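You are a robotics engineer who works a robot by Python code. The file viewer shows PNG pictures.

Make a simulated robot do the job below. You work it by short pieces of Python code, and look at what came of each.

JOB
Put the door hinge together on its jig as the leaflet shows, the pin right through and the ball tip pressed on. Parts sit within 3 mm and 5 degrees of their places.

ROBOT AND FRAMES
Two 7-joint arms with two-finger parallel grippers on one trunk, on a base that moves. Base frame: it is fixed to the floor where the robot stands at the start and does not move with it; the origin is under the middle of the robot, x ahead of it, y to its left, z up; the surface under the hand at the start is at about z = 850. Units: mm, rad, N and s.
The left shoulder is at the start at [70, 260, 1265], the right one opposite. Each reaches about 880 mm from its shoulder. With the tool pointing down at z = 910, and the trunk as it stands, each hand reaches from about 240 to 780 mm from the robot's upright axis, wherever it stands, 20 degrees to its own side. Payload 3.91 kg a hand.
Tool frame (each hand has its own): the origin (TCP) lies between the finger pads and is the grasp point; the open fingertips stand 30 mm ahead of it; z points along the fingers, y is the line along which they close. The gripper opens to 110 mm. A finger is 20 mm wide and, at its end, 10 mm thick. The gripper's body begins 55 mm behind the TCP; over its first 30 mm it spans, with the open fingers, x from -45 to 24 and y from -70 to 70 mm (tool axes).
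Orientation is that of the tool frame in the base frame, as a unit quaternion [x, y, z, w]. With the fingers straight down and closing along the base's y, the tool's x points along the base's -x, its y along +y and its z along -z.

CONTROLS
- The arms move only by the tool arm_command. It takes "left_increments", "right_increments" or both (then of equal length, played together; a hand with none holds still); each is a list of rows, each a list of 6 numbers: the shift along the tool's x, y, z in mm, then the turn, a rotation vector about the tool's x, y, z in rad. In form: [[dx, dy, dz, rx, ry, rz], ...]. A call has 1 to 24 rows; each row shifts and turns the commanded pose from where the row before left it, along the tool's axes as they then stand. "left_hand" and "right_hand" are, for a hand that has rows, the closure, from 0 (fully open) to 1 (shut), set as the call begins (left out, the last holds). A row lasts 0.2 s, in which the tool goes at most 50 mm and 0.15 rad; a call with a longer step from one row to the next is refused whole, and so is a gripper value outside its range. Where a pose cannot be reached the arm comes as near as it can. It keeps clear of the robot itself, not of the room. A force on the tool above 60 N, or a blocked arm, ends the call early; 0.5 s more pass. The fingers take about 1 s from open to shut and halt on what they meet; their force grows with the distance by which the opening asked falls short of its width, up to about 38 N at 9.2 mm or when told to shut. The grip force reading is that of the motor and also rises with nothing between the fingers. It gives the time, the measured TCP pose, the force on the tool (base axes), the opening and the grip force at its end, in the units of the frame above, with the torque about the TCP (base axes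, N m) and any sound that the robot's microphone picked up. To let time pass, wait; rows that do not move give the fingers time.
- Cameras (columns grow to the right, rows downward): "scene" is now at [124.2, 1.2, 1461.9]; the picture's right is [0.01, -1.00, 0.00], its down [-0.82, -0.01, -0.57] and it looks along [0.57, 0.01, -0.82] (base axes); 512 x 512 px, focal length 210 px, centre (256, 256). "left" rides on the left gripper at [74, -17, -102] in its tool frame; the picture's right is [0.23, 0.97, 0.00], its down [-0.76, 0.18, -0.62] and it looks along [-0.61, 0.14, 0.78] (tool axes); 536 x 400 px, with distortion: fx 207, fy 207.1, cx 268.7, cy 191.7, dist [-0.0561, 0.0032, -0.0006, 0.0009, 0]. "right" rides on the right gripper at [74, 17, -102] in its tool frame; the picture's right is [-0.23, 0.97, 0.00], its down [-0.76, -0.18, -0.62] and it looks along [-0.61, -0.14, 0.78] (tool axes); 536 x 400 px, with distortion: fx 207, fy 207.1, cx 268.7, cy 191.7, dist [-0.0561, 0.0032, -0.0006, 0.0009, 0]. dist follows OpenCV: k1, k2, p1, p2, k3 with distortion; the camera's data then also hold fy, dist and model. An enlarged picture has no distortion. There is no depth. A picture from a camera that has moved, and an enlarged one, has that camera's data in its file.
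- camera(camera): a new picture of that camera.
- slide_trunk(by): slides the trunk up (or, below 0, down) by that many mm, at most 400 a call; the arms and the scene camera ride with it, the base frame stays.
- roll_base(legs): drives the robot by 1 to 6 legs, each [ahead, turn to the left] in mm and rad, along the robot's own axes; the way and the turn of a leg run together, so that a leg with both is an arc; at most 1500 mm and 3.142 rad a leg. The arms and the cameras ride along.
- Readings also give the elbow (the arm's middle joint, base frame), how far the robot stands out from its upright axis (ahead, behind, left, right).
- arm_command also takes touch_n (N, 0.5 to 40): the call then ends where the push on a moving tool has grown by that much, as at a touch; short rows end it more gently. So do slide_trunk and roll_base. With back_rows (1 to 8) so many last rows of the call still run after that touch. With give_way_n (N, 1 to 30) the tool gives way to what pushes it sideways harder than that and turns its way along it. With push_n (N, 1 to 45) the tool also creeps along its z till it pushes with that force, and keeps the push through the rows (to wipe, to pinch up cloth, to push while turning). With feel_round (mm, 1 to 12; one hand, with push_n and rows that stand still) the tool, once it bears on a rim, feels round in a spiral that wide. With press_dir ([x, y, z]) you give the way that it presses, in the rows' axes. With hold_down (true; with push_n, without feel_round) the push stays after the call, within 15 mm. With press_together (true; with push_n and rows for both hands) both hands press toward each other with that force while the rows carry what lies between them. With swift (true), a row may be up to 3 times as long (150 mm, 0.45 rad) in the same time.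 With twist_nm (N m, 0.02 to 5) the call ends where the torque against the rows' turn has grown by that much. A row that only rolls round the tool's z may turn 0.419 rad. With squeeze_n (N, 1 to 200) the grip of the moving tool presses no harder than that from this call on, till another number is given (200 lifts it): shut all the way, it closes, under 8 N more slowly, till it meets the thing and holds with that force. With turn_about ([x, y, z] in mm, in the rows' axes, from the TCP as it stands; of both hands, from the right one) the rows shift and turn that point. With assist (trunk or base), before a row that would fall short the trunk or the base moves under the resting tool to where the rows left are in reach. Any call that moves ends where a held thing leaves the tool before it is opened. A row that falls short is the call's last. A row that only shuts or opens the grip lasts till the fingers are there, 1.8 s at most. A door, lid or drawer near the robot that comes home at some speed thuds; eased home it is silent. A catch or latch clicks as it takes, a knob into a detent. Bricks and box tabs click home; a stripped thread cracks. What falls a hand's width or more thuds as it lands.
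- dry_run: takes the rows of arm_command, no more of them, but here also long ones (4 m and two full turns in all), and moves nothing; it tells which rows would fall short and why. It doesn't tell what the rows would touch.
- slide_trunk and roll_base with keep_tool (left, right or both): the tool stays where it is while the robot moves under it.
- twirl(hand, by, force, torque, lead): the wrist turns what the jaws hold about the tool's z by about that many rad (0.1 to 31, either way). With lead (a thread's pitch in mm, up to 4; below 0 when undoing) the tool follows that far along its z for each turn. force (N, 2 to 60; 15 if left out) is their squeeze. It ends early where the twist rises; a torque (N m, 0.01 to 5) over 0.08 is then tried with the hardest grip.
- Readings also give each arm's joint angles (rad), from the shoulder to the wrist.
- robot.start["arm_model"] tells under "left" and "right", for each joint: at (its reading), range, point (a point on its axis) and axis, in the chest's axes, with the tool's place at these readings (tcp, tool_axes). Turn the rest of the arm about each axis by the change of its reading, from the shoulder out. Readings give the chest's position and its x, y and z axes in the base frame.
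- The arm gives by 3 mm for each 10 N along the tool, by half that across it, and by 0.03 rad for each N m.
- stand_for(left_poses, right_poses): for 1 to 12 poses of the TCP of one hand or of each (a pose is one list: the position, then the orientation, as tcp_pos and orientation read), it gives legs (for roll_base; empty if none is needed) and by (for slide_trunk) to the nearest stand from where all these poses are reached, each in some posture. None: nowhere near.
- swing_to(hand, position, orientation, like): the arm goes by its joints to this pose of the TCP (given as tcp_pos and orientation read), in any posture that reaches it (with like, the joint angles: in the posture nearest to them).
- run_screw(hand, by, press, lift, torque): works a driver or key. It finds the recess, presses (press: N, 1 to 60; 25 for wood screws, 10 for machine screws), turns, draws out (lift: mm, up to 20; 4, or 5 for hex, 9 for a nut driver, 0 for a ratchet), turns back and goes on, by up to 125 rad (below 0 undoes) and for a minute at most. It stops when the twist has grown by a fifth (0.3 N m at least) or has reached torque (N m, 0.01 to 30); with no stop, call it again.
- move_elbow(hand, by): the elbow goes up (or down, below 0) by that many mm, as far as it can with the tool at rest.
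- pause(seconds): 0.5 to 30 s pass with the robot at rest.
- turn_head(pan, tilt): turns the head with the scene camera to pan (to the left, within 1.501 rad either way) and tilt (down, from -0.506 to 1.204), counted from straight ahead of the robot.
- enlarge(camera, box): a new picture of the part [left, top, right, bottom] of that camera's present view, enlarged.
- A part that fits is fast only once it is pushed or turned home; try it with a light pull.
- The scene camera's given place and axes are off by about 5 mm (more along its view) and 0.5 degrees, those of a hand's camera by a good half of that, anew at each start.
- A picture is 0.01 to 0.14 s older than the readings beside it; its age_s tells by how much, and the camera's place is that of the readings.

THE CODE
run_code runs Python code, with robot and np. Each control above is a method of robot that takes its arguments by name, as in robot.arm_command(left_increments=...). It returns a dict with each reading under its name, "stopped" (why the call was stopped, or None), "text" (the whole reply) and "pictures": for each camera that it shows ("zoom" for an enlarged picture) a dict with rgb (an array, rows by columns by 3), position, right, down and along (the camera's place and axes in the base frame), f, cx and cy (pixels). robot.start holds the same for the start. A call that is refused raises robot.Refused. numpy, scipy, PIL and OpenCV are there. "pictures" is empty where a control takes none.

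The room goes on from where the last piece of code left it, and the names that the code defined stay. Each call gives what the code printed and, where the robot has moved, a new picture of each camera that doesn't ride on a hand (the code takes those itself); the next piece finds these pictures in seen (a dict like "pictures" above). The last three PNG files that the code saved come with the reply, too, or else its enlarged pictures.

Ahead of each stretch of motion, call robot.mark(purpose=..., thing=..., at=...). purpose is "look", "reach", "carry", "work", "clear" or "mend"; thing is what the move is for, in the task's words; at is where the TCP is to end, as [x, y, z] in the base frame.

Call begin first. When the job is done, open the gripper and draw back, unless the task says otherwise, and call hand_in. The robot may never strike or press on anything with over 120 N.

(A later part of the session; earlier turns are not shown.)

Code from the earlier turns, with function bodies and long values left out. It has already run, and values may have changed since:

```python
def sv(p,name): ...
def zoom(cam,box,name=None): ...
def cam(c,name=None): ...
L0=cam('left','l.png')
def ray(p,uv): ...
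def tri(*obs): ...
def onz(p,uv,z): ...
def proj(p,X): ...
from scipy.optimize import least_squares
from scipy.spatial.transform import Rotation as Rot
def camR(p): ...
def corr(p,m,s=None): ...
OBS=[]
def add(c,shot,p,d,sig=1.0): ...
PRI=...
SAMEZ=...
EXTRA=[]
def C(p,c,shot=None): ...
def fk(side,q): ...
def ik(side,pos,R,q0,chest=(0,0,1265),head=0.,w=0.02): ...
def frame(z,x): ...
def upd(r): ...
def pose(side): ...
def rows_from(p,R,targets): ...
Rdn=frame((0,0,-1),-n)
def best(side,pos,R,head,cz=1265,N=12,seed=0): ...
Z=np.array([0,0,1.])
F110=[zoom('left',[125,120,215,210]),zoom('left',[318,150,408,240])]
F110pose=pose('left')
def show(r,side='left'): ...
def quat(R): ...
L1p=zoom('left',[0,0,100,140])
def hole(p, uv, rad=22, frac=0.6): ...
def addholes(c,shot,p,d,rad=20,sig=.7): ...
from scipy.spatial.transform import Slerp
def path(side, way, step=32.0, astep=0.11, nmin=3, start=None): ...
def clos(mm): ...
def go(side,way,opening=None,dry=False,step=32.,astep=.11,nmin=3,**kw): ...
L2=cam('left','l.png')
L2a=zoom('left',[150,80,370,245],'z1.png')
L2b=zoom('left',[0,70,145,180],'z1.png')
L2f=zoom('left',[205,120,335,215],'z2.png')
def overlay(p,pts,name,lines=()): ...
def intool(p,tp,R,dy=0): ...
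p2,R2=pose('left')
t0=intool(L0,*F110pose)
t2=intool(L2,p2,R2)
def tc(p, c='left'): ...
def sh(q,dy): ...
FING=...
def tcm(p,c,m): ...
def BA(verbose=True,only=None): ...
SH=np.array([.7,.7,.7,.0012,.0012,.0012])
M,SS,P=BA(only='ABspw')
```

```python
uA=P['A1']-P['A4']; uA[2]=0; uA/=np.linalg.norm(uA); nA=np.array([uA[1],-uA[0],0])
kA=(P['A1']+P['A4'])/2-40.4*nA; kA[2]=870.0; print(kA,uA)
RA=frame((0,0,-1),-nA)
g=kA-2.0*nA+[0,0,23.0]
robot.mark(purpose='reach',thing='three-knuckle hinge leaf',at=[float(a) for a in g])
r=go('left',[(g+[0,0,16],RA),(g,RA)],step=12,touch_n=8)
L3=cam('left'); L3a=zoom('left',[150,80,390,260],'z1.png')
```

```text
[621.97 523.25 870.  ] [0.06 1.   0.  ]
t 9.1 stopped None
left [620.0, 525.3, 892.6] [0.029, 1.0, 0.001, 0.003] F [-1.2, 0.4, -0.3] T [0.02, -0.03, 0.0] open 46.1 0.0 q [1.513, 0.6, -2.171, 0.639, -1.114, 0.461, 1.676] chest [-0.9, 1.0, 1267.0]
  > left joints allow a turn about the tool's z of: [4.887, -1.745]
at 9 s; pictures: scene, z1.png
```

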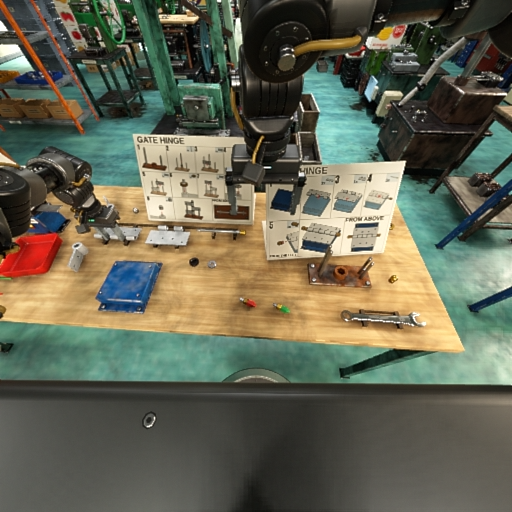

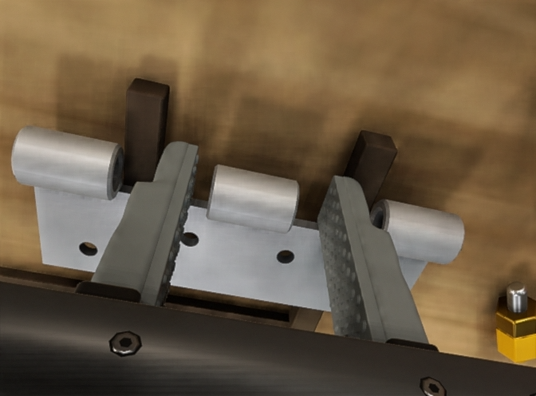

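```python
RwA=np.array([nA,uA,Z]).T
MA={k:RwA.T@(P[k]-kA) for k in('A1','A2','A3','A4','AcL','AcR','Ak1','Ak2','Ak3')}
for k,v in MA.items(): print(k,v)
def fitpose(obs,model,p0,R0,c='left',prior=None):
    # obs: list of (picture,name,uv); pose of a part in the tool frame
    cs={id(p):tcm(p,c,M[c]) for p,_,_ in obs}
    def f(x):
        R=Rot.from_rotvec(x[3:]).as_matrix()@R0
        r=[proj(cs[id(p)],p0+x[:3]+R@model[k])-uv for p,k,uv in obs]
        if prior is not None: r.append(x/prior)
        return np.concatenate(r)
    s=least_squares(f,np.zeros(6)); Cv=np.linalg.pinv(s.jac.T@s.jac)
    print('res',np.sqrt((s.fun[:2*len(obs)]**2).mean()).round(2),'pos',p0+s.x[:3],'rot deg',np.degrees(s.x[3:]),'sd',np.sqrt(np.diag(Cv))[:3],np.degrees(np.sqrt(np.diag(Cv))[3:]))
    return p0+s.x[:3],Rot.from_rotvec(s.x[3:]).as_matrix()@R0
Rflip=np.diag([-1.,1,-1])
o3=[(L3a,'A4',hole(L3a,(88,248),14)[0]),(L3a,'A3',np.array([190,239.])),(L3a,'A2',hole(L3a,(285,256),14)[0]),(L3a,'AcR',np.array([43,263.]))]
fitpose(o3,MA,np.array([-2,0,23.]),Rflip,prior=np.array([5,5,5,.004,.004,.02]))
print(intool(L3,*pose('left'))['position'])
```

```text
A1 [40.4  57.37 -5.78]
A2 [26.34 19.08 -5.77]
A3 [ 26.38 -19.16  -5.75]
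A4 [ 40.4  -57.37  -5.71]
AcL [52.07 75.37 -5.85]
AcR [ 52.44 -75.41  -5.86]
Ak1 [ 0.01 46.14 -0.03]
Ak2 [ -0.13 -14.86  -0.02]
Ak3 [ -0.07 -75.35  -0.06]
res 0.23 pos [-2.87 -2.52 22.91] rot deg [0.   0.   0.07] sd [0.73 0.35 0.8 ] [0.22 0.23 0.39]
[  74.33  -16.75 -103.58]
at 9 s; pictures: none, as the robot has not moved
```

```python
def rows(side,rs,opening=None,**kw):
    a={side+'_increments':[list(map(float,x)) for x in rs]}
    if opening is not None: a[side+'_hand']=clos(opening)
    r=upd(robot.arm_command(**a,**kw)); show(r,side); return r
r=rows('left',[[0,-2.3,0,0,0,0],[0]*6,[0]*6,[0]*6],opening=0)
L4a=zoom('left',[150,80,390,260],'z1.png')
```

```text
t 9.9 stopped None
left [619.0, 524.3, 894.0] [0.029, 1.0, 0.0, 0.002] F [-1.4, -0.4, 1.7] T [-0.21, -0.09, -0.02] open 28.7 38.0 q [1.517, 0.604, -2.164, 0.654, -1.117, 0.45, 1.681] chest [-1.2, 0.9, 1267.0]
  > left joints allow a turn about the tool's z of: [4.887, -1.745]
at 10 s; pictures: scene, z1.png
```

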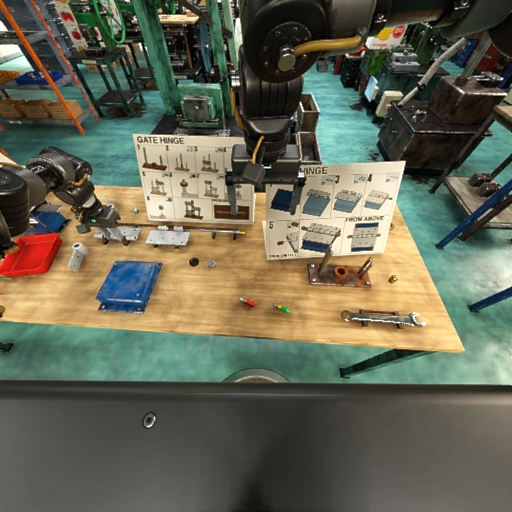

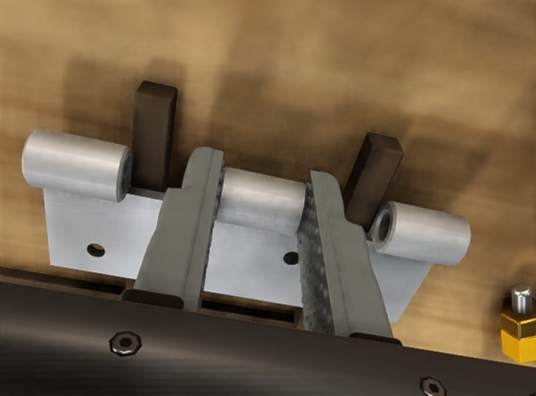

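```python
p,R=pose('left')
robot.mark(purpose='carry',thing='three-knuckle hinge leaf',at=[442,402,920])
r=go('left',[(p+[-2,-1,28],R),(p+[-30,-20,58],R),((497,436,955),Rdn)],step=24)
L5=cam('left','l.png'); L5a=zoom('left',[150,80,390,260],'z1.png')
```

```text
t 12.4 stopped None
left [497.5, 435.6, 952.3] [0.03, 1.0, 0.002, -0.001] F [0.0, 0.4, -4.2] T [0.0, 0.08, 0.02] open 28.7 38.2 q [1.738, 0.958, -2.023, 1.714, -1.251, 0.049, 2.253] chest [-0.1, 1.6, 1266.5]
  > left joints allow a turn about the tool's z of: [5.236, -0.698]
at 12 s; pictures: scene, l.png, z1.png
```

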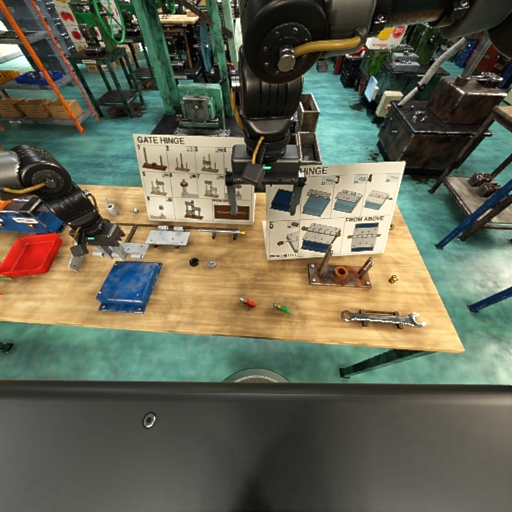

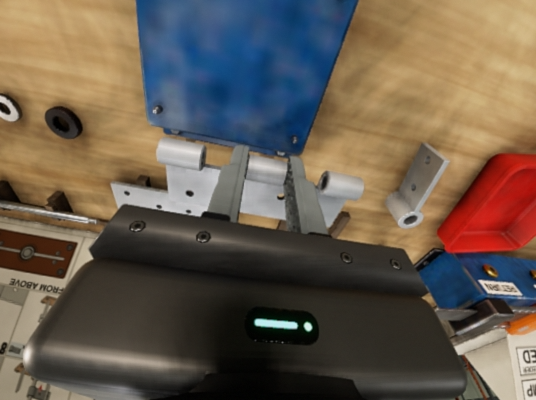

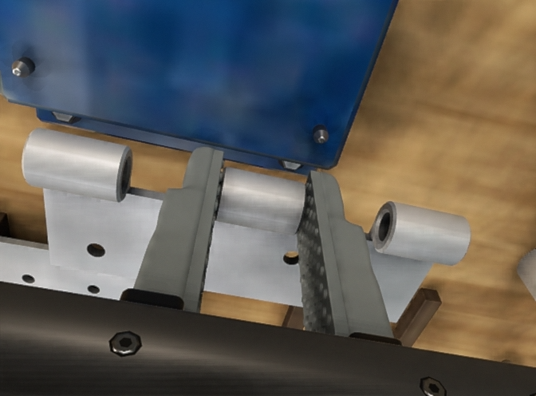

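```python
L5r=zoom('left',[135,92,255,215],'z1.png')
L5l=zoom('left',[265,120,385,235],'z2.png')
L5p=zoom('left',[0,85,170,235],'z3.png')
```

```text
at 12 s; pictures: z1.png, z2.png, z3.png
```

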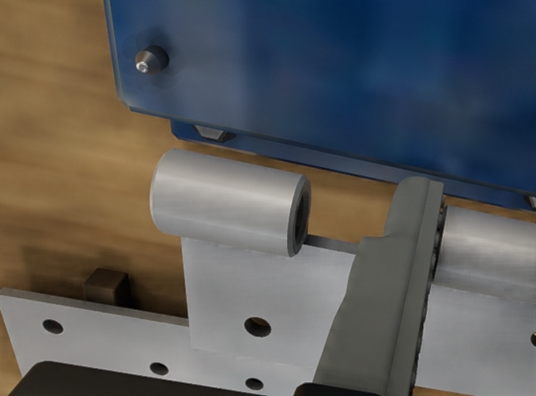

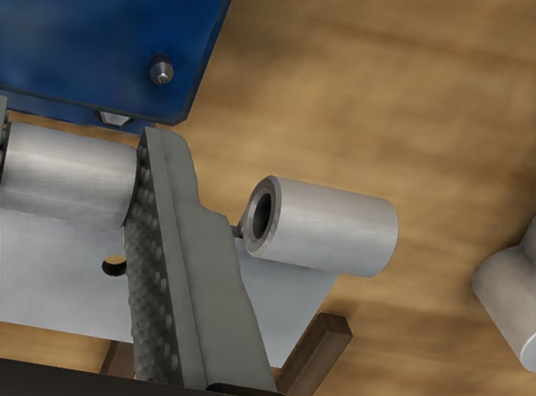

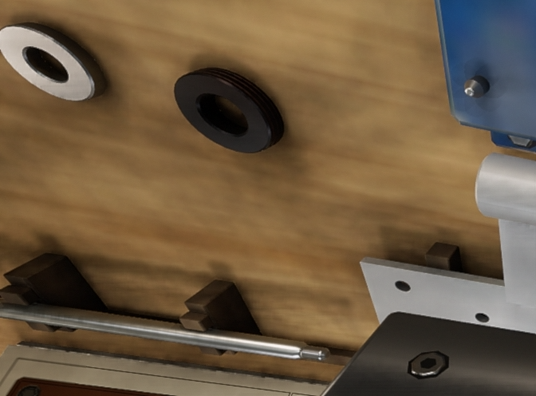

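```python
add('left','L5',L5r,dict(sFR=(142,67),B4=(52.5,326.5),B3=(159,369),B2=(254,384)))
add('left','L5',L5l,dict(sFL=(163,78)))
add('left','L5',L5p,dict(wS=(45,64),wB=(222,114),pT=(328,356)),1.5)
add('left','L3',L3a,{k:uv for _,k,uv in o3})
M,SS,P=BA(only='Asp')
uA=P['A1']-P['A4']; uA[2]=0; uA/=np.linalg.norm(uA); nA=np.array([uA[1],-uA[0],0]); RwA=np.array([nA,uA,Z]).T
kA=(P['A1']+P['A4'])/2-40.4*nA+5.75*Z
MA={k:RwA.T@(P[k]-kA) for k in('A1','A2','A3','A4','AcL','AcR','Ak1','Ak2','Ak3')}
MA['Ak4']=np.array([0,-46.1,0])
o5=[(L5r,'A4',hole(L5r,(258,327),22)[0]),(L5l,'A2',np.array([114,265.])),(L5r,'AcR',np.array([190,347.])),(L5l,'Ak1',np.array([260,215.])),(L5r,'Ak4',np.array([302,215.]))]
hp,hR=fitpose(o5,MA,np.array([-2,0,23.]),Rflip,prior=np.array([5,5,5,.02,.03,.02]))
def circ(c,ax,r,N=36):
    ax=np.array(ax,float);ax/=np.linalg.norm(ax); a=np.cross(ax,[.3,.5,.8]);a/=np.linalg.norm(a);b=np.cross(ax,a)
    return [c+r*(np.cos(t)*a+np.sin(t)*b) for t in np.linspace(0,2*np.pi,N+1)]
def leaflines(hp,hR):
    T=lambda v: hp+hR@np.array(v,float)
    ln=[[T(v) for v in [(10,-75.3,-5.75),(52.3,-75.3,-5.75),(52.3,75.3,-5.75),(10,75.3,-5.75),(10,-75.3,-5.75)]]]
    for y in(-74.3,-47.1,-13.8,13.8,47.1,74.3): ln.append([T(v) for v in circ(np.array([0,y,0.]),(0,1,0),9.7)])
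    for k in('A1','A2','A3','A4'): ln.append([T(v) for v in circ(MA[k],(0,0,1),3.3)])
    return ln
overlay(tcm(L5a,'left',M['left']),[],'z1.png',leaflines(hp,hR))
```

```text
rms 0.4524832269580385 fing [0.33 0.42 0.08]
scene [-1.51 -3.57 -3.02] [-0.03  0.23  0.17]
left [ 1.09 -0.82 -6.35] [ 0.05  0.06 -0.13]
right [-0.96 -1.66 -2.31] [-0.04  0.02 -0.17]
L0 [-0.05  0.8   0.04] [-0.02  0.01  0.05]
L1 [-0.25 -0.22  0.04] [ 0.02 -0.01 -0.04]
L2 [ 0.05  0.77 -0.55] [-0.01 -0.02  0.01]
L3 [ 0.17 -0.49  0.13] [0.01 0.01 0.01]
L5 [ 0.04 -0.66  0.43] [-0.01  0.01 -0.02]
R0 [-0.11 -0.19 -0.07] [-0.    0.   -0.01]
S0 [-0.05 -0.1  -0.04] [-0.    0.01  0.  ]
A1 [665.85 577.61 865.35] [1.02 0.62 1.36]
A2 [649.48 540.32 865.37] [0.94 0.53 1.36]
A3 [647.21 502.27 865.38] [0.92 0.47 1.35]
A4 [658.86 463.3  865.43] [0.93 0.46 1.35]
AcL [678.59 594.84 865.28] [1.08 0.69 1.36]
AcR [669.8  444.62 865.26] [0.96 0.49 1.35]
Ak1 [624.9  568.9  871.16] [1.18 0.95 1.51]
Ak2 [621.04 508.15 871.16] [1.08 0.85 1.5 ]
Ak3 [617.41 447.87 871.12] [1.05 0.76 1.5 ]
pH [644.08  53.8  873.64] [1.37 1.19 1.51]
pT [655.04 227.49 873.58] [1.14 0.84 1.49]
sFL [487.7  457.19 897.05] [0.72 0.44 1.31]
sFR [481.01 342.97 897.1 ] [0.76 0.54 1.31]
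sNL [387.83 462.25 897.07] [0.81 0.69 1.33]
sNR [381.45 348.5  897.04] [0.83 0.69 1.33]
res 0.37 pos [-3.05  0.42 23.99] rot deg [ 0.23 -1.21  0.46] sd [0.26 0.22 0.4 ] [0.39 0.53 0.23]
at 12 s; pictures: z1.png
```

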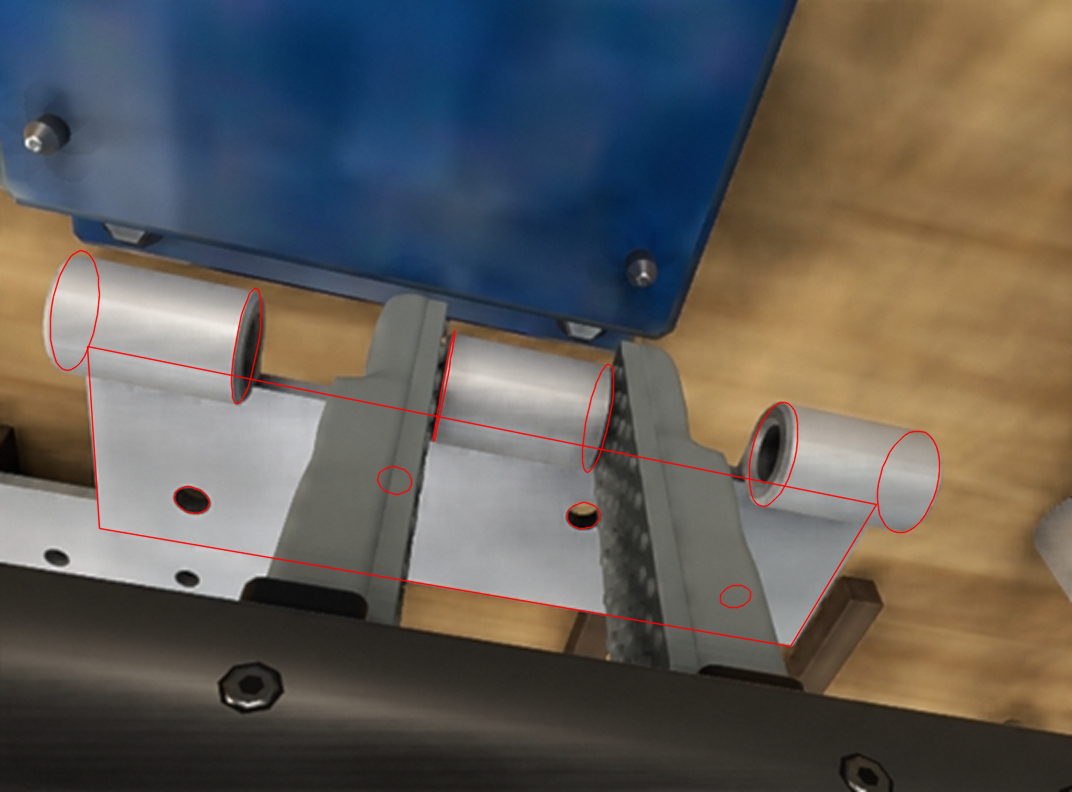

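```python
def tcp_from(pw,c='left'):
    # TCP pose from a (corrected) world camera
    t=tcm(pw,c,M[c]); Rt=camR(t); Rw=camR(pw); R=Rw@Rt.T; return np.array(pw['position'])-R@t['position'],R
def jigframe():
    u=P['sFL']-P['sFR']+P['sNL']-P['sNR']; u[2]=0; u/=np.linalg.norm(u); n=np.array([u[1],-u[0],0])
    v=P['sFL']+P['sFR']-P['sNL']-P['sNR']; v[2]=0; print('yaw from u, v',np.degrees(np.arctan2(u[0],u[1])),np.degrees(np.arctan2(-v[1],v[0])),np.linalg.norm(v)/2)
    return u,n
u,n=jigframe(); RJ=np.array([n,u,Z]).T
pe,Re=tcp_from(C(L5,'left','L5')); print(pe,pose('left')[0],np.degrees(Rot.from_matrix(Re@pose('left')[1].T).as_rotvec()))
def goe(side,start,way,opening=None,step=32.,astep=.11,nmin=3,**kw):
    rs,T=path(side,way,step,astep,nmin,start=start)
    d=robot.dry_run(**{side+'_increments':rs})
    if 'every row is in reach' not in d['text']: print('dry:',d['text']); return None
    return rows(side,rs,opening,**kw)
hRl=Rot.from_rotvec(np.radians([0.1,-0.5,0.46])).as_matrix()@Rflip
Rt=RJ@hRl.T
hm=hp+hR@np.array([40.4,0,-5.75])
sF=(P['sFL']+P['sFR'])/2
tgt=sF+Z*(5+4)-Rt@hm; print(tgt)
r=goe('left',(pe,Re),[(tgt+[8,5,10],Rt),(tgt,Rt)],step=20)
L6=cam('left','l.png')
```

```text
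yaw from u, v 3.278598948892053 3.0374140855518617 99.85348222895965
[496.66 434.57 953.64] [497.5 435.6 952.3] [-0.07 -0.07  0.03]
[441.09 402.09 935.34]
t 13.8 stopped None
left [442.4, 403.8, 935.9] [0.025, 1.0, 0.003, -0.004] F [0.3, 0.3, -3.8] T [-0.02, 0.12, 0.0] open 28.7 37.6 q [1.689, 1.009, -2.002, 1.967, -1.25, -0.063, 2.456] chest [-0.0, 1.4, 1266.5]
  > left joints allow a turn about the tool's z of: [5.411, -0.524]
at 14 s; pictures: scene, l.png
```

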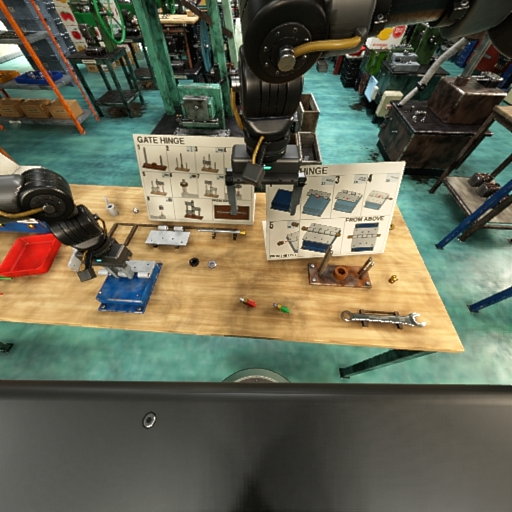

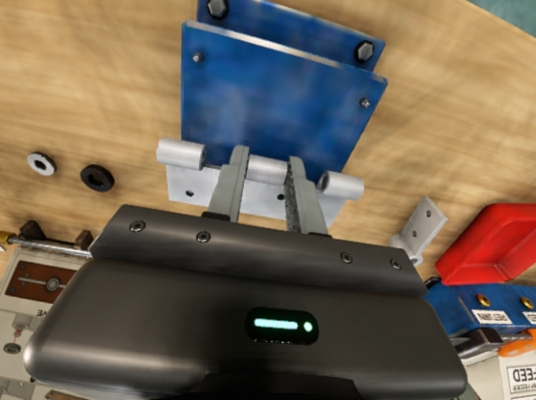

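```python
L6r=zoom('left',[165,0,255,75],'z1.png')
L6l=zoom('left',[315,35,405,120],'z2.png')
L6w=zoom('left',[0,130,140,270],'z3.png')
L6a=zoom('left',[150,80,390,260])
```

```text
at 14 s; pictures: z1.png, z2.png, z3.png
```

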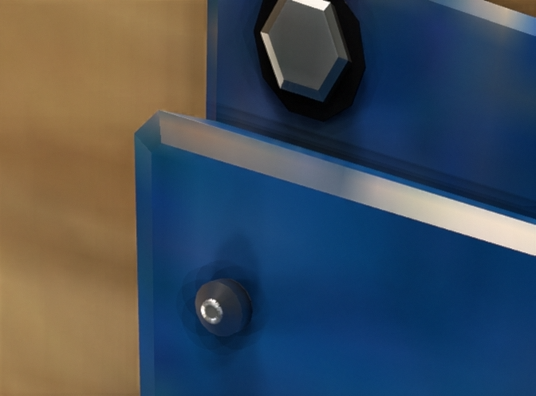

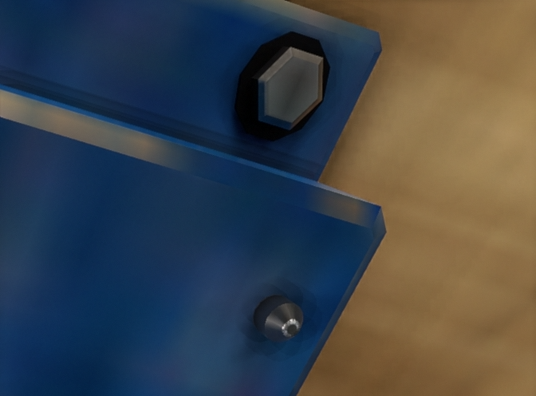

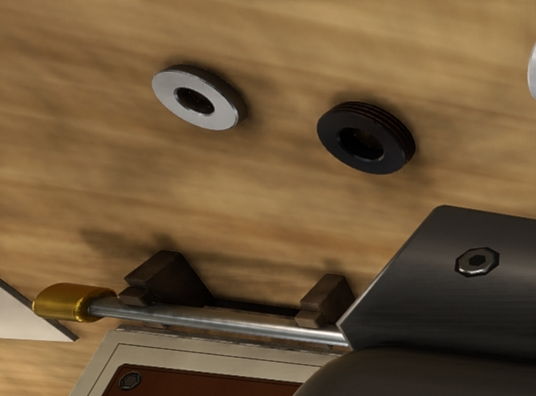

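```python
add('left','L6',L6r,dict(sNR=(211.5,311.5),bNR=(302,48)),1.5)
add('left','L6',L6l,dict(sNL=(290.5,329),bNL=(292,88)),1.5)
add('left','L6',L6w,dict(wS=(193.5,100),wB=(360,143),pH=(65,303)),1.5)
def rect(Pp):
    a=Pp['sFL']-Pp['sFR']; b=Pp['sNL']-Pp['sNR']; c=Pp['sFL']+Pp['sFR']-Pp['sNL']-Pp['sNR']; h=np.linalg.norm(Pp['A1']-Pp['A4']); h2=np.linalg.norm(Pp['B1']-Pp['B4'])
    return np.r_[(a-b)[:2]/.05, (a+b)@c/np.linalg.norm(c)/.1, (np.linalg.norm(a)-h)/.05,(h-h2)/.05]
EXTRA[:]=[rect]
M,SS,P=BA(only='spB')
u,n=jigframe(); RJ=np.array([n,u,Z]).T
hp,hR=fitpose(o5,MA,np.array([-2,0,23.]),Rflip,prior=np.array([5,5,5,.02,.015,.02]))
pe,Re=tcp_from(C(L6,'left','L6')); print(pe,pose('left')[0])
for k,s_ in(('A1','sFL'),('A4','sFR')): print(k, RJ.T@(pe+Re@(hp+hR@MA[k])-P[s_]))
print('leaf tilt',np.degrees(Rot.from_matrix(RJ.T@Re@hR).as_rotvec()))
print('hole shift',hole(L6a,(96,250),14)[0],hole(L5a,(96,250),14)[0])
c6=C(L6r,'left','L6'); c6l=C(L6l,'left','L6')
for z in (887,889): print([RJ.T@(onz(c6,q,z)-P['sNR']) for q in[(161,143),(536,255),(160,115),(135,133),(152,150)]],[RJ.T@(onz(c6l,q,z)-P['sNL']) for q in[(0,117),(368,226),(381,208)]])
```

```text
rms 1.136253494243483 fing [-0.09 -1.7   0.69]
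scene [-3.12  0.57  0.32] [0.28 0.29 0.14]
left [ 1.44 -2.07 -1.93] [-0.1  -0.05 -0.18]
right [ 0.49 -2.45  1.25] [-0.08  0.02 -0.17]
L0 [0.61 0.53 0.23] [-0.02  0.02  0.04]
L1 [ 0.03 -0.47  0.03] [ 0.03  0.   -0.05]
L2 [-0.02  0.95 -0.85] [-0.02 -0.02 -0.01]
L3 [-0.04 -0.12 -0.02] [ 0. -0.  0.]
L5 [ 0.41 -0.36  0.46] [-0.01  0.02 -0.01]
L6 [-0.2  -0.71  0.98] [ 0.   -0.01  0.01]
R0 [ 0.06 -0.29  0.04] [-0.01  0.   -0.02]
S0 [-0.09  0.02  0.  ] [0.01 0.01 0.  ]
B1 [610.99 390.8  862.85] [0.94 0.46 1.49]
B2 [622.76 351.97 862.73] [0.97 0.5  1.49]
B3 [620.57 314.14 862.69] [0.98 0.55 1.49]
B4 [604.36 276.93 862.66] [0.98 0.59 1.5 ]
BcFL [661.21 405.83 862.82] [1.04 0.5  1.5 ]
BcFR [652.19 256.35 862.78] [1.08 0.68 1.5 ]
BcNL [600.3  409.39 862.55] [0.94 0.46 1.49]
BcNR [591.59 259.71 862.51] [1.   0.66 1.5 ]
Bk1 [680.64 357.38 855.1 ] [7.81 7.44 8.63]
Bk2 [680.02 297.71 851.59] [8.52 6.71 9.48]
pH [645.83  54.8  871.04] [1.38 1.16 1.62]
pT [657.1  228.58 870.88] [1.21 0.81 1.61]
sFL [489.87 457.91 893.26] [0.82 0.42 1.45]
sFR [483.21 344.02 893.3 ] [0.83 0.46 1.45]
sNL [390.69 463.71 893.21] [0.81 0.5  1.45]
sNR [384.04 349.81 893.12] [0.81 0.52 1.45]
bad S0 bNR [ 4.02 -0.32]
bad L0 bNL [ 3.22 -0.4 ]
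bad S0 Ak1 [-0.36  3.4 ]
bad L0 Ak1 [-3.91 -2.28]
bad R0 Bk1 [0.18 4.9 ]
bad R0 Bk2 [-0.35  4.62]
bad S0 Bk1 [-8.33 -1.4 ]
bad S0 Bk2 [-8.22 -1.5 ]
yaw from u, v 3.3438629131157787 3.3454251550766956 99.34605155720946
res 0.44 pos [-5.06  0.96 27.86] rot deg [ 0.41 -1.06  0.5 ] sd [0.26 0.21 0.39] [0.38 0.47 0.23]
[441.39 403.31 935.35] [442.4 403.8 935.9]
A1 [-0.01  0.99  8.46]
A4 [0.09 0.54 9.13]
leaf tilt [-0.31 -0.53  0.05]
hole shift [ 95.37 250.1 ] [ 95.51 249.79]
[array([-15.1 ,  -8.08,  -6.12]), array([-15.23,  38.82,  -6.12]), array([-17.73,  -8.17,  -6.12]), array([-15.3 , -11.13,  -6.12]), array([-14.16,  -9.15,  -6.12])] [array([-15.14, -52.53,  -6.21]), array([-15.41,   7.23,  -6.21]), array([-18.05,   7.72,  -6.21])]
[array([-15.19,  -7.45,  -4.12]), array([-15.32,  38.83,  -4.12]), array([-17.79,  -7.54,  -4.12]), array([-15.39, -10.46,  -4.12]), array([-14.26,  -8.51,  -4.12])] [array([-15.23, -52.82,  -4.21]), array([-15.5 ,   6.14,  -4.21]), array([-18.1 ,   6.63,  -4.21])]
at 14 s; pictures: none, as the robot has not moved
```

```python
_ls=least_squares
import scipy.optimize as so
def least_squares(f,x0,**kw):
    if kw.get('loss')=='soft_l1':
        s=so.least_squares(f,x0,method='lm')
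        return so.least_squares(f,s.x,loss='soft_l1',f_scale=2.0,max_nfev=15,x_scale='jac')
    return so.least_squares(f,x0,**kw)
M,SS,P=BA(only='spB')
u,n=jigframe(); RJ=np.array([n,u,Z]).T
uA=P['A1']-P['A4']; uA[2]=0; uA/=np.linalg.norm(uA); nA=np.array([uA[1],-uA[0],0]); RwA=np.array([nA,uA,Z]).T
kA=(P['A1']+P['A4'])/2-40.3*nA+5.75*Z
MA={k:RwA.T@(P[k]-kA) for k in('A1','A2','A3','A4','AcL','AcR','Ak1','Ak2','Ak3')}; MA['Ak4']=MA['Ak1']*[1,-1,1]
print(MA)
hp,hR=fitpose(o5,MA,np.array([-2,0,23.]),Rflip,prior=np.array([5,5,5,.02,.015,.02]))
pe,Re=tcp_from(C(L6,'left','L6')); print(pe,pose('left')[0])
for k,s_ in(('A1','sFL'),('A4','sFR')): print(k, RJ.T@(pe+Re@(hp+hR@MA[k])-P[s_]))
print('leaf tilt',np.degrees(Rot.from_matrix(RJ.T@Re@hR).as_rotvec()))
```

```text
rms 0.47393319628692243 fing [0.33 0.39 0.14]
scene [-2.45 -5.23 -3.31] [-0.13  0.27  0.17]
left [ 1.23 -0.87 -6.28] [ 0.04  0.01 -0.15]
right [-0.38 -1.28 -2.67] [-0.02  0.   -0.19]
L0 [0.32 1.14 0.06] [-0.02  0.01  0.06]
L1 [-0.18 -0.22 -0.07] [ 0.02  0.   -0.05]
L2 [ 0.05  0.9  -0.8 ] [-0.01 -0.02  0.01]
L3 [ 0.09 -0.3   0.02] [0.01 0.   0.  ]
L5 [ 0.12 -0.36  0.38] [-0.02  0.01 -0.01]
L6 [-0.55 -0.91  0.47] [ 0.02 -0.01 -0.02]
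R0 [-0.05 -0.15 -0.08] [-0.    0.   -0.02]
S0 [-0.07 -0.13 -0.04] [-0.    0.01  0.  ]
B1 [609.05 390.14 866.16] [0.83 0.44 1.31]
B2 [620.82 351.29 866.05] [0.86 0.48 1.31]
B3 [618.59 313.42 866.04] [0.87 0.54 1.31]
B4 [602.35 276.21 866.05] [0.88 0.57 1.32]
BcFL [659.32 405.26 866.06] [0.93 0.49 1.32]
BcFR [650.17 255.65 866.07] [0.98 0.66 1.32]
BcNL [598.35 408.81 865.88] [0.83 0.44 1.31]
BcNR [589.51 259.   865.89] [0.9  0.64 1.32]
Bk1 [665.42 345.1  871.86] [1.2  0.79 1.48]
Bk2 [661.94 285.34 871.85] [1.24 0.8  1.48]
pH [643.48  54.16 874.74] [1.29 1.14 1.45]
pT [654.68 227.9  874.6 ] [1.12 0.81 1.44]
sFL [487.66 457.23 897.83] [0.7  0.39 1.26]
sFR [481.1  343.28 897.86] [0.73 0.44 1.26]
sNL [388.2  462.95 897.88] [0.7  0.47 1.27]
sNR [381.64 349.   897.85] [0.72 0.5  1.27]
yaw from u, v 3.294176143127091 3.2925233405247862 99.62928069718313
{'A1': array([40.3 , 57.07, -5.77]), 'A2': array([26.28, 19.03, -5.77]), 'A3': array([ 26.32, -18.99,  -5.77]), 'A4': array([ 40.3 , -57.07,  -5.73]), 'AcL': array([52.01, 75.09, -5.87]), 'AcR': array([ 52.34, -75.06,  -5.9 ]), 'Ak1': array([ 0.12, 46.1 ,  0.04]), 'Ak2': array([ -0.09, -14.67,   0.05]), 'Ak3': array([ -0.08, -74.97,   0.  ]), 'Ak4': array([  0.12, -46.1 ,   0.04])}
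res 0.44 pos [-2.97  0.46 23.94] rot deg [ 0.47 -1.2   0.58] sd [0.26 0.21 0.39] [0.38 0.47 0.23]
[440.97 402.88 935.61] [442.4 403.8 935.9]
A1 [-0.33  0.57  8.13]
A4 [-0.44  0.58  8.91]
leaf tilt [-0.39 -0.67 -0.05]
at 14 s; pictures: none, as the robot has not moved
```

```python
def wrows(side,ds,Rcur=None):
    R=pose(side)[1] if Rcur is None else Rcur
    return [np.r_[R.T@np.array(d,float),0,0,0] for d in ds]
r=rows('left',wrows('left',[0.4*n-0.6*u-3*Z,-3*Z,-2.5*Z,-2*Z,-1.5*Z,-1.2*Z,-1*Z,-1*Z,-1*Z]),touch_n=5)
L7r=zoom('left',[135,92,255,215],'z1.png'); L7s=zoom('scene',[85,240,175,325],'z2.png')
```

```text
t 16.1 stopped stopped in row 9 (left hand): the force on the tool changed by as much as was asked; the commanded pose now lies on the row's line, as far along as the tool got
left [443.5, 401.7, 923.1] [0.025, 1.0, -0.001, -0.002] F [-0.5, 0.2, -1.5] T [-0.11, 0.02, 0.02] open 28.7 37.6 q [1.677, 0.997, -2.039, 1.946, -1.201, -0.079, 2.442] chest [-0.5, 1.2, 1266.7]
  > left joints allow a turn about the tool's z of: [5.411, -0.524]
  > stopped in row 9 (left hand): the force on the tool changed by as much as was asked; the commanded pose now lies on the row's line, as far along as the tool got
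at 16 s; pictures: scene, z1.png, z2.png
```

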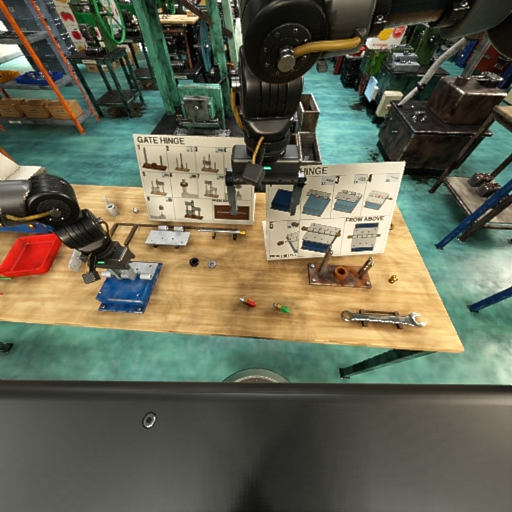

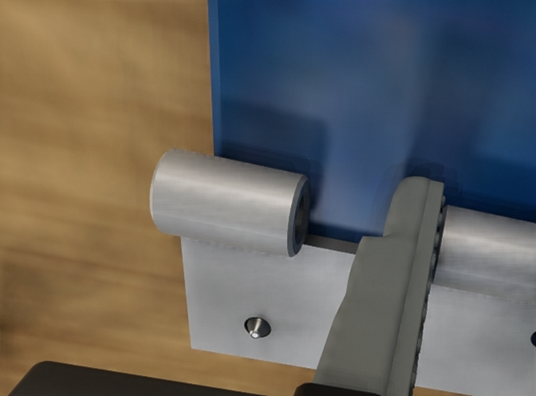

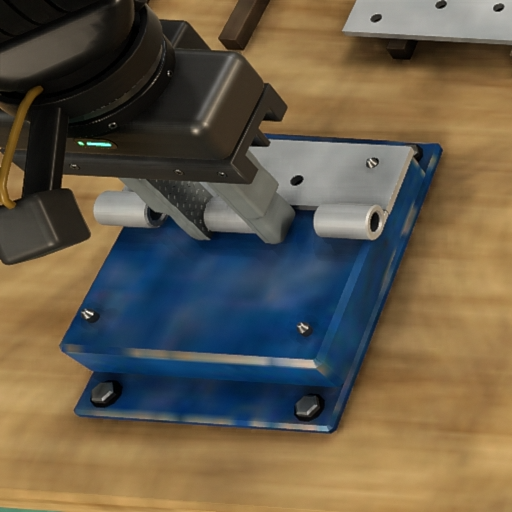

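```python
p,R=pose('left')
robot.mark(purpose='clear',thing='three-knuckle hinge leaf',at=[float(a) for a in p+[0,0,30]])
r=rows('left',[[0]*6,[0]*6],opening=40)
uB=P['B1']-P['B4']; uB[2]=0; uB/=np.linalg.norm(uB); nB=np.array([uB[1],-uB[0],0]); RwB=np.array([nB,uB,Z]).T
kB=(P['B1']+P['B4'])/2+59.3*nB+5.75*Z; print(kB,uB)
RB=frame((0,0,-1),uB); gB=kB-28*uB+25.8*Z
robot.mark(purpose='reach',thing='two-knuckle hinge leaf',at=[float(a) for a in gB])
p,R=pose('left')
Rm=Slerp([0,1],Rot.from_matrix(np.array([R,RB])))
r=go('left',[(p+[0,0,26],R),(p+[25,-12,48],Rm(.15).as_matrix()),(gB+[-25,12,62],Rm(.9).as_matrix()),(gB+32*Z,RB)],step=26,astep=.125)
L8=cam('left','l.png')
Sj=zoom('scene',[90,250,170,320],'z1.png')
```

```text
t 16.9 stopped None
left [441.6, 402.4, 921.6] [0.025, 1.0, 0.0, -0.003] F [0.3, 0.7, -0.2] T [-0.01, -0.02, -0.01] open 40.0 0.1 q [1.676, 1.0, -2.039, 1.95, -1.199, -0.08, 2.442] chest [-0.3, 1.1, 1266.8]
  > left joints allow a turn about the tool's z of: [5.411, -0.524]
[664.9  329.69 871.85] [0.06 1.   0.  ]
t 20.8 stopped None
left [663.6, 302.5, 929.4] [0.727, 0.686, -0.001, -0.001] F [0.6, 0.5, 0.3] T [-0.03, 0.01, 0.01] open 40.0 0.1 q [1.658, 0.307, -2.251, 0.932, -1.066, 0.443, 0.653] chest [0.5, 0.4, 1265.6]
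  > left joints allow a turn about the tool's z of: [3.84, -2.618]
at 21 s; pictures: scene, l.png, z1.png
```

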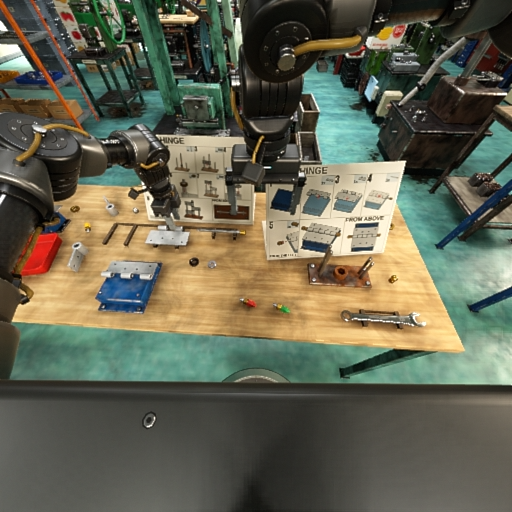

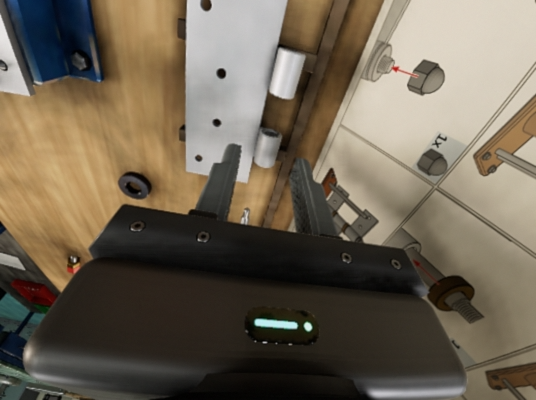

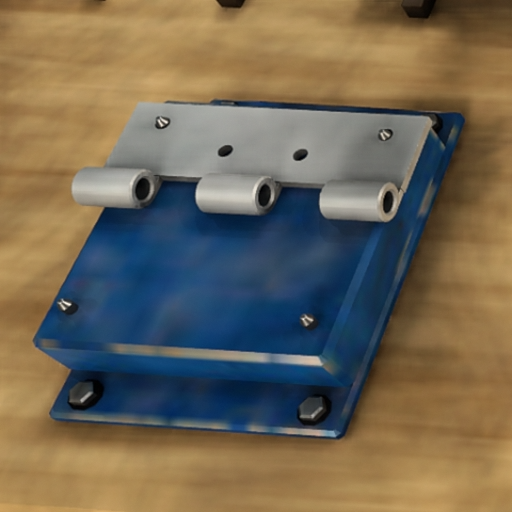

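```python
L8a=zoom('left',[170,0,320,105],'z1.png')
L8b=zoom('left',[170,100,320,230],'z2.png')
L8c=zoom('left',[0,20,160,210],'z3.png')
```

```text
at 21 s; pictures: z1.png, z2.png, z3.png
```

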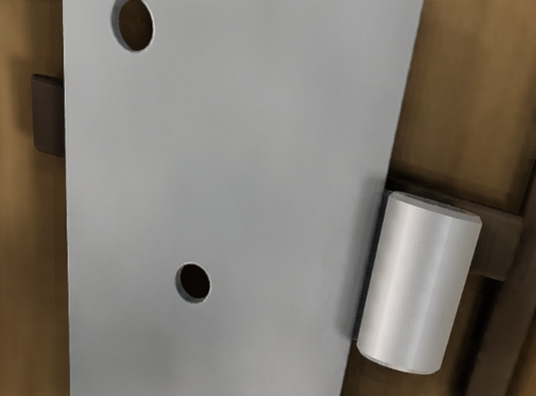

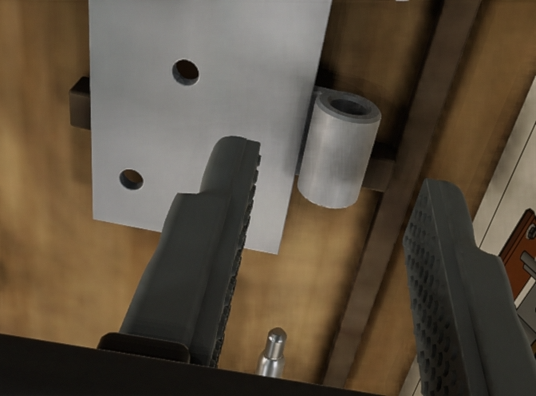

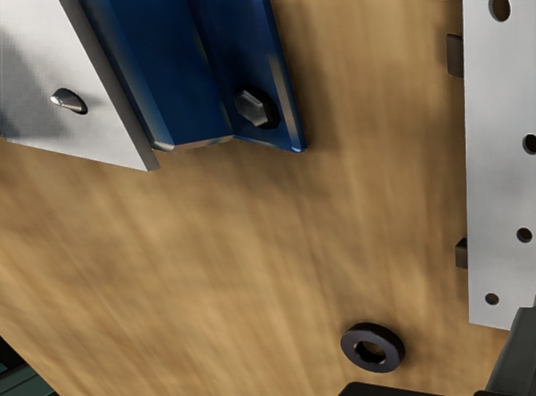

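```python
addholes('left','L8',L8a,dict(B2=(194,283)),rad=30,sig=1)
add('left','L8',L8a,dict(B1=(133.5,23)),1.5)
addholes('left','L8',L8b,dict(B3=(185,72),B4=(131,179)),rad=20)
add('left','L8',L8b,dict(BcNR=(93,219),BcFR=(277,254),pT=(277,331)),1.2)
add('left','L8',L8c,dict(sFR=(53,98.5),wB=(371,353)),1.5)
M,SS,P=BA(only='spB')
uB=P['B1']-P['B4']; uB[2]=0; uB/=np.linalg.norm(uB); nB=np.array([uB[1],-uB[0],0]); RwB=np.array([nB,uB,Z]).T
kB=(P['B1']+P['B4'])/2+59.3*nB+5.75*Z; print(kB,uB)
MB={k:RwB.T@(P[k]-kB) for k in('B1','B2','B3','B4','BcNL','BcNR','BcFL','BcFR','Bk1','Bk2')}; print(MB)
def leafBlines(hp,hR):
    T=lambda v: hp+hR@np.array(v,float)
    ln=[[T(v) for v in [(-10,-75,-5.75),(-71.2,-75,-5.75),(-71.2,75,-5.75),(-10,75,-5.75),(-10,-75,-5.75)]]]
    for y in(-43.7,-16.3,16.3,43.7): ln.append([T(v) for v in circ(np.array([0,y,0.]),(0,1,0),9.7)])
    for y in(-15.3,): ln.append([T(v) for v in circ(np.array([0,y,0.]),(0,1,0),5)])
    for k in('B1','B2','B3','B4'): ln.append([T(v) for v in circ(MB[k],(0,0,1),3.2)])
    return ln
overlay(C(L8b,'left','L8'),[],'z1.png',leafBlines(kB,RwB))
overlay(C(L8a,'left','L8'),[],'z2.png',leafBlines(kB,RwB))
pe,Re=tcp_from(C(L8,'left','L8')); print(pe,pose('left')[0],Re.T@(kB-28*uB-pe))
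```

```text
B2 (194, 283) [192.25 282.82] [33.3 39.7]
B3 (185, 72) [185.06  71.97] [24.  27.6]
B4 (131, 179) [130.82 179.13] [19.5 24.5]
rms 0.4777792399027207 fing [0.32 0.34 0.17]
scene [-2.47 -5.85 -3.84] [-0.16  0.29  0.16]
left [ 1.2  -0.96 -6.17] [ 0.02  0.02 -0.16]
right [-0.53 -0.89 -2.86] [-0.01 -0.01 -0.21]
L0 [0.34 1.17 0.02] [-0.01 -0.    0.06]
L1 [-0.24 -0.2  -0.13] [ 0.01  0.01 -0.06]
L2 [ 0.03  1.   -0.85] [-0.01 -0.03  0.  ]
L3 [ 0.08 -0.21  0.02] [0.01 0.   0.  ]
L5 [ 0.07 -0.26  0.35] [-0.02  0.01 -0.01]
L6 [-0.53 -0.81  0.38] [ 0.02 -0.01 -0.02]
L8 [-0.14 -0.38  0.26] [-0.    0.    0.01]
R0 [-0.06 -0.11 -0.08] [-0.   -0.   -0.02]
S0 [-0.07 -0.15 -0.05] [-0.    0.01  0.  ]
B1 [609.26 390.04 866.06] [0.55 0.37 1.06]
B2 [620.97 351.22 866.  ] [0.55 0.41 1.06]
B3 [618.76 313.36 865.98] [0.55 0.45 1.06]
B4 [602.6  276.16 865.95] [0.55 0.48 1.07]
BcFL [659.52 405.21 865.98] [0.65 0.44 1.07]
BcFR [650.54 255.54 865.96] [0.63 0.57 1.07]
BcNL [598.51 408.76 865.81] [0.57 0.39 1.07]
BcNR [589.79 258.89 865.79] [0.58 0.54 1.07]
Bk1 [665.64 345.02 871.81] [0.97 0.75 1.27]
Bk2 [662.17 285.23 871.81] [0.99 0.74 1.27]
pH [643.8   53.95 874.65] [0.99 1.   1.18]
pT [654.76 227.87 874.52] [0.69 0.71 1.16]
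sFL [487.74 457.2  897.96] [0.51 0.36 1.03]
sFR [481.16 343.31 898.04] [0.5  0.38 1.02]
sNL [388.27 462.94 898.01] [0.57 0.46 1.03]
sNR [381.7  349.05 897.99] [0.55 0.45 1.04]
[665.13 329.64 871.76] [0.06 1.   0.  ]
{'B1': array([-59.3 ,  57.04,  -5.7 ]), 'B2': array([-45.35,  18.96,  -5.75]), 'B3': array([-45.34, -18.96,  -5.77]), 'B4': array([-59.3 , -57.04,  -5.8 ]), 'BcNL': array([-71.13,  75.1 ,  -5.95]), 'BcNR': array([-71.08, -75.03,  -5.96]), 'BcFL': array([-10.02,  75.12,  -5.77]), 'BcFR': array([-10.24, -74.82,  -5.8 ]), 'Bk1': array([-0.4 , 15.38,  0.06]), 'Bk2': array([ -0.36, -44.5 ,   0.05])}
[663.59 301.98 929.66] [663.6 302.5 929.4] [-0.41  0.1  57.91]
at 21 s; pictures: z1.png, z2.png
```

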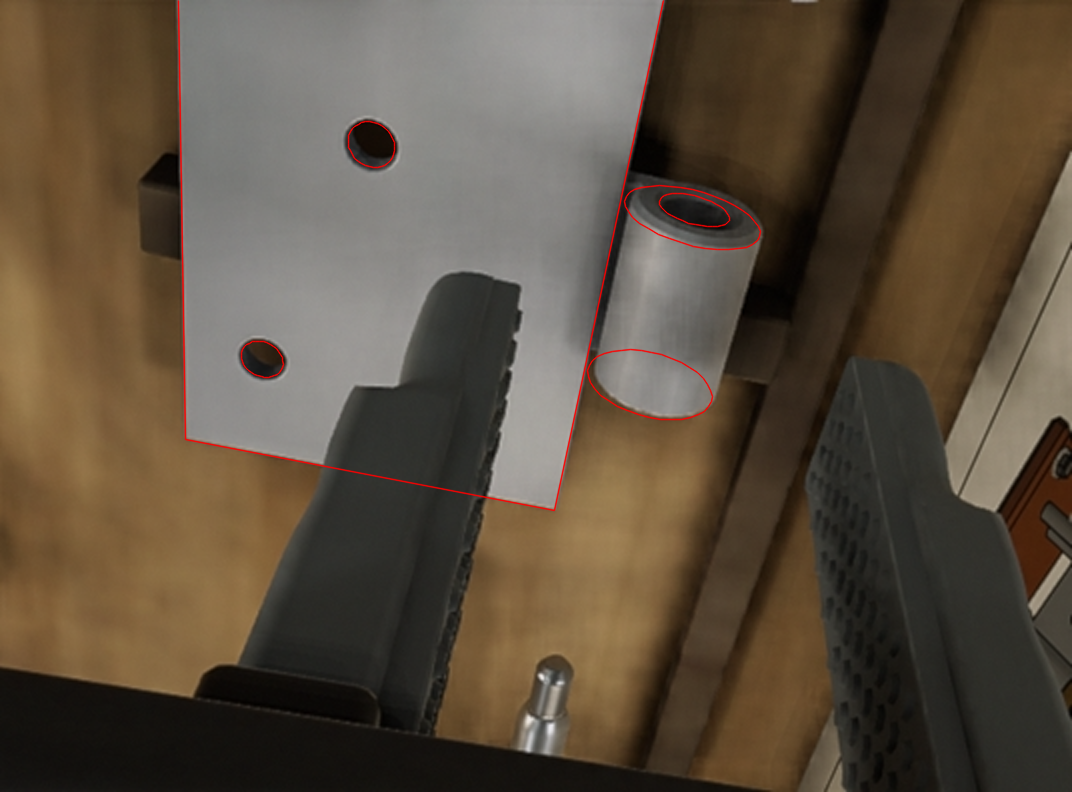

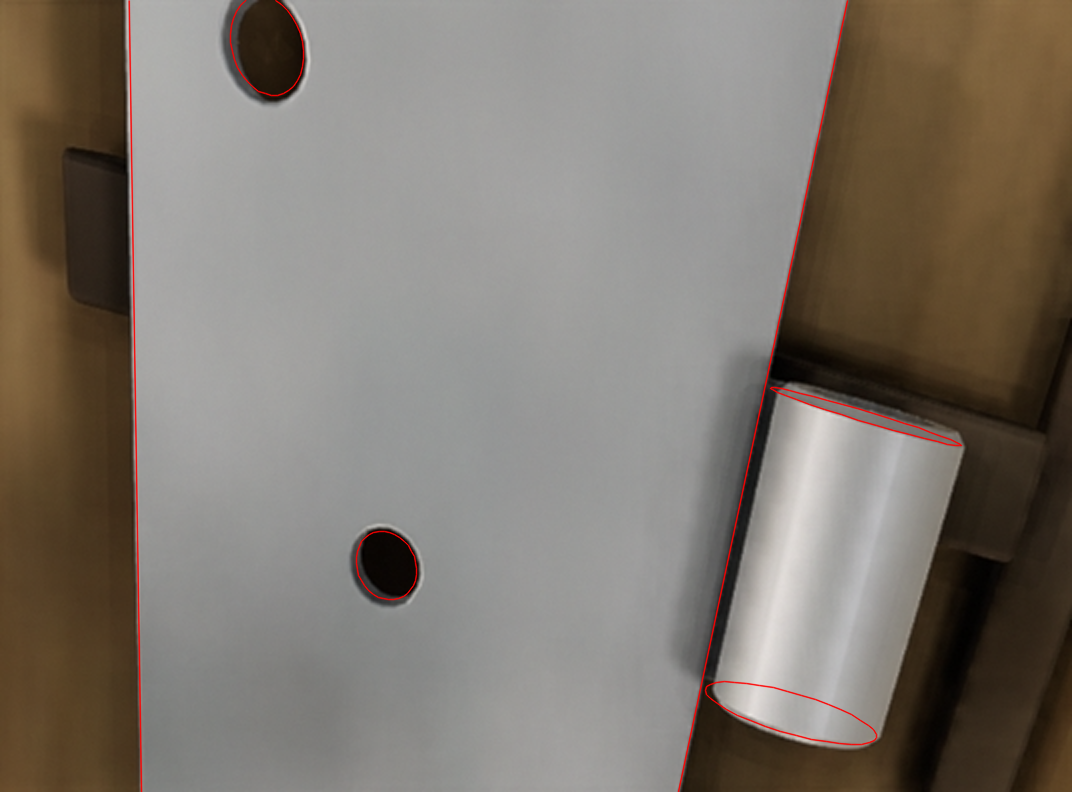

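```python
RB=frame((0,0,-1),uB); gB=kB-28*uB+25.2*Z
r=goe('left',(pe,Re),[(gB,RB)],step=10,touch_n=4,opening=32)
L9=cam('left'); L9a=zoom('left',[150,0,320,120],'z1.png'); L9b=zoom('left',[160,100,330,230],'z2.png')
```

```text
t 22.5 stopped None
left [664.2, 300.9, 897.4] [0.727, 0.686, -0.001, -0.001] F [0.4, 0.7, 0.0] T [0.01, 0.0, -0.01] open 31.8 0.1 q [1.588, 0.281, -2.26, 0.859, -1.03, 0.442, 0.639] chest [0.5, 0.4, 1265.6]
  > left joints allow a turn about the tool's z of: [3.84, -2.793]
at 23 s; pictures: scene, z1.png, z2.png
```

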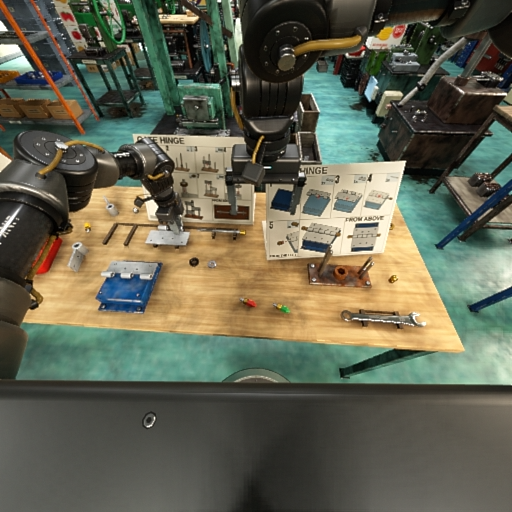

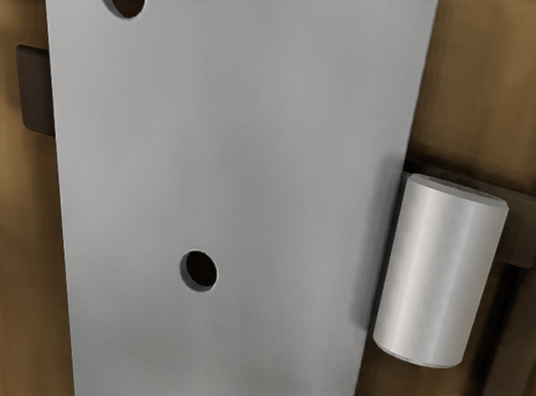

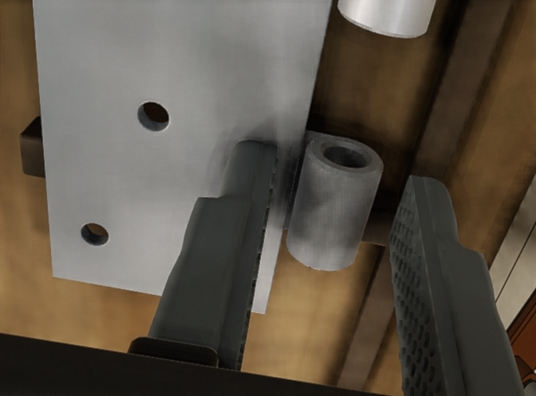

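```python
RflipB=np.array([[0,1,0],[1,0,0],[0,0,-1.]])
o9=[(L9a,'B2',hole(L9a,(199,270),32)[0]),(L9b,'B3',hole(L9b,(153,116),24)[0]),(L9b,'B4',hole(L9b,(94,234),22)[0]),(L9b,'BcNR',np.array([52.5,276.5])),(L9b,'BcFR',np.array([265,314.]))]
MB['BcNR']=np.array([-71.1,-75,-5.8]);MB['BcFR']=np.array([-10.1,-75,-5.8])
hp9,hR9=fitpose(o9,MB,np.array([28,0,25.2]),RflipB,prior=np.array([5,5,5,.004,.004,.02]))
print('grip point on axis',hp9+hR9@np.array([0,-28,0]))
```

```text
res 0.32 pos [28.78 -1.31 25.59] rot deg [-0.02  0.04  0.01] sd [0.26 0.19 0.58] [0.21 0.22 0.15]
grip point on axis [ 0.78 -1.31 25.6 ]
at 23 s; pictures: none, as the robot has not moved
```

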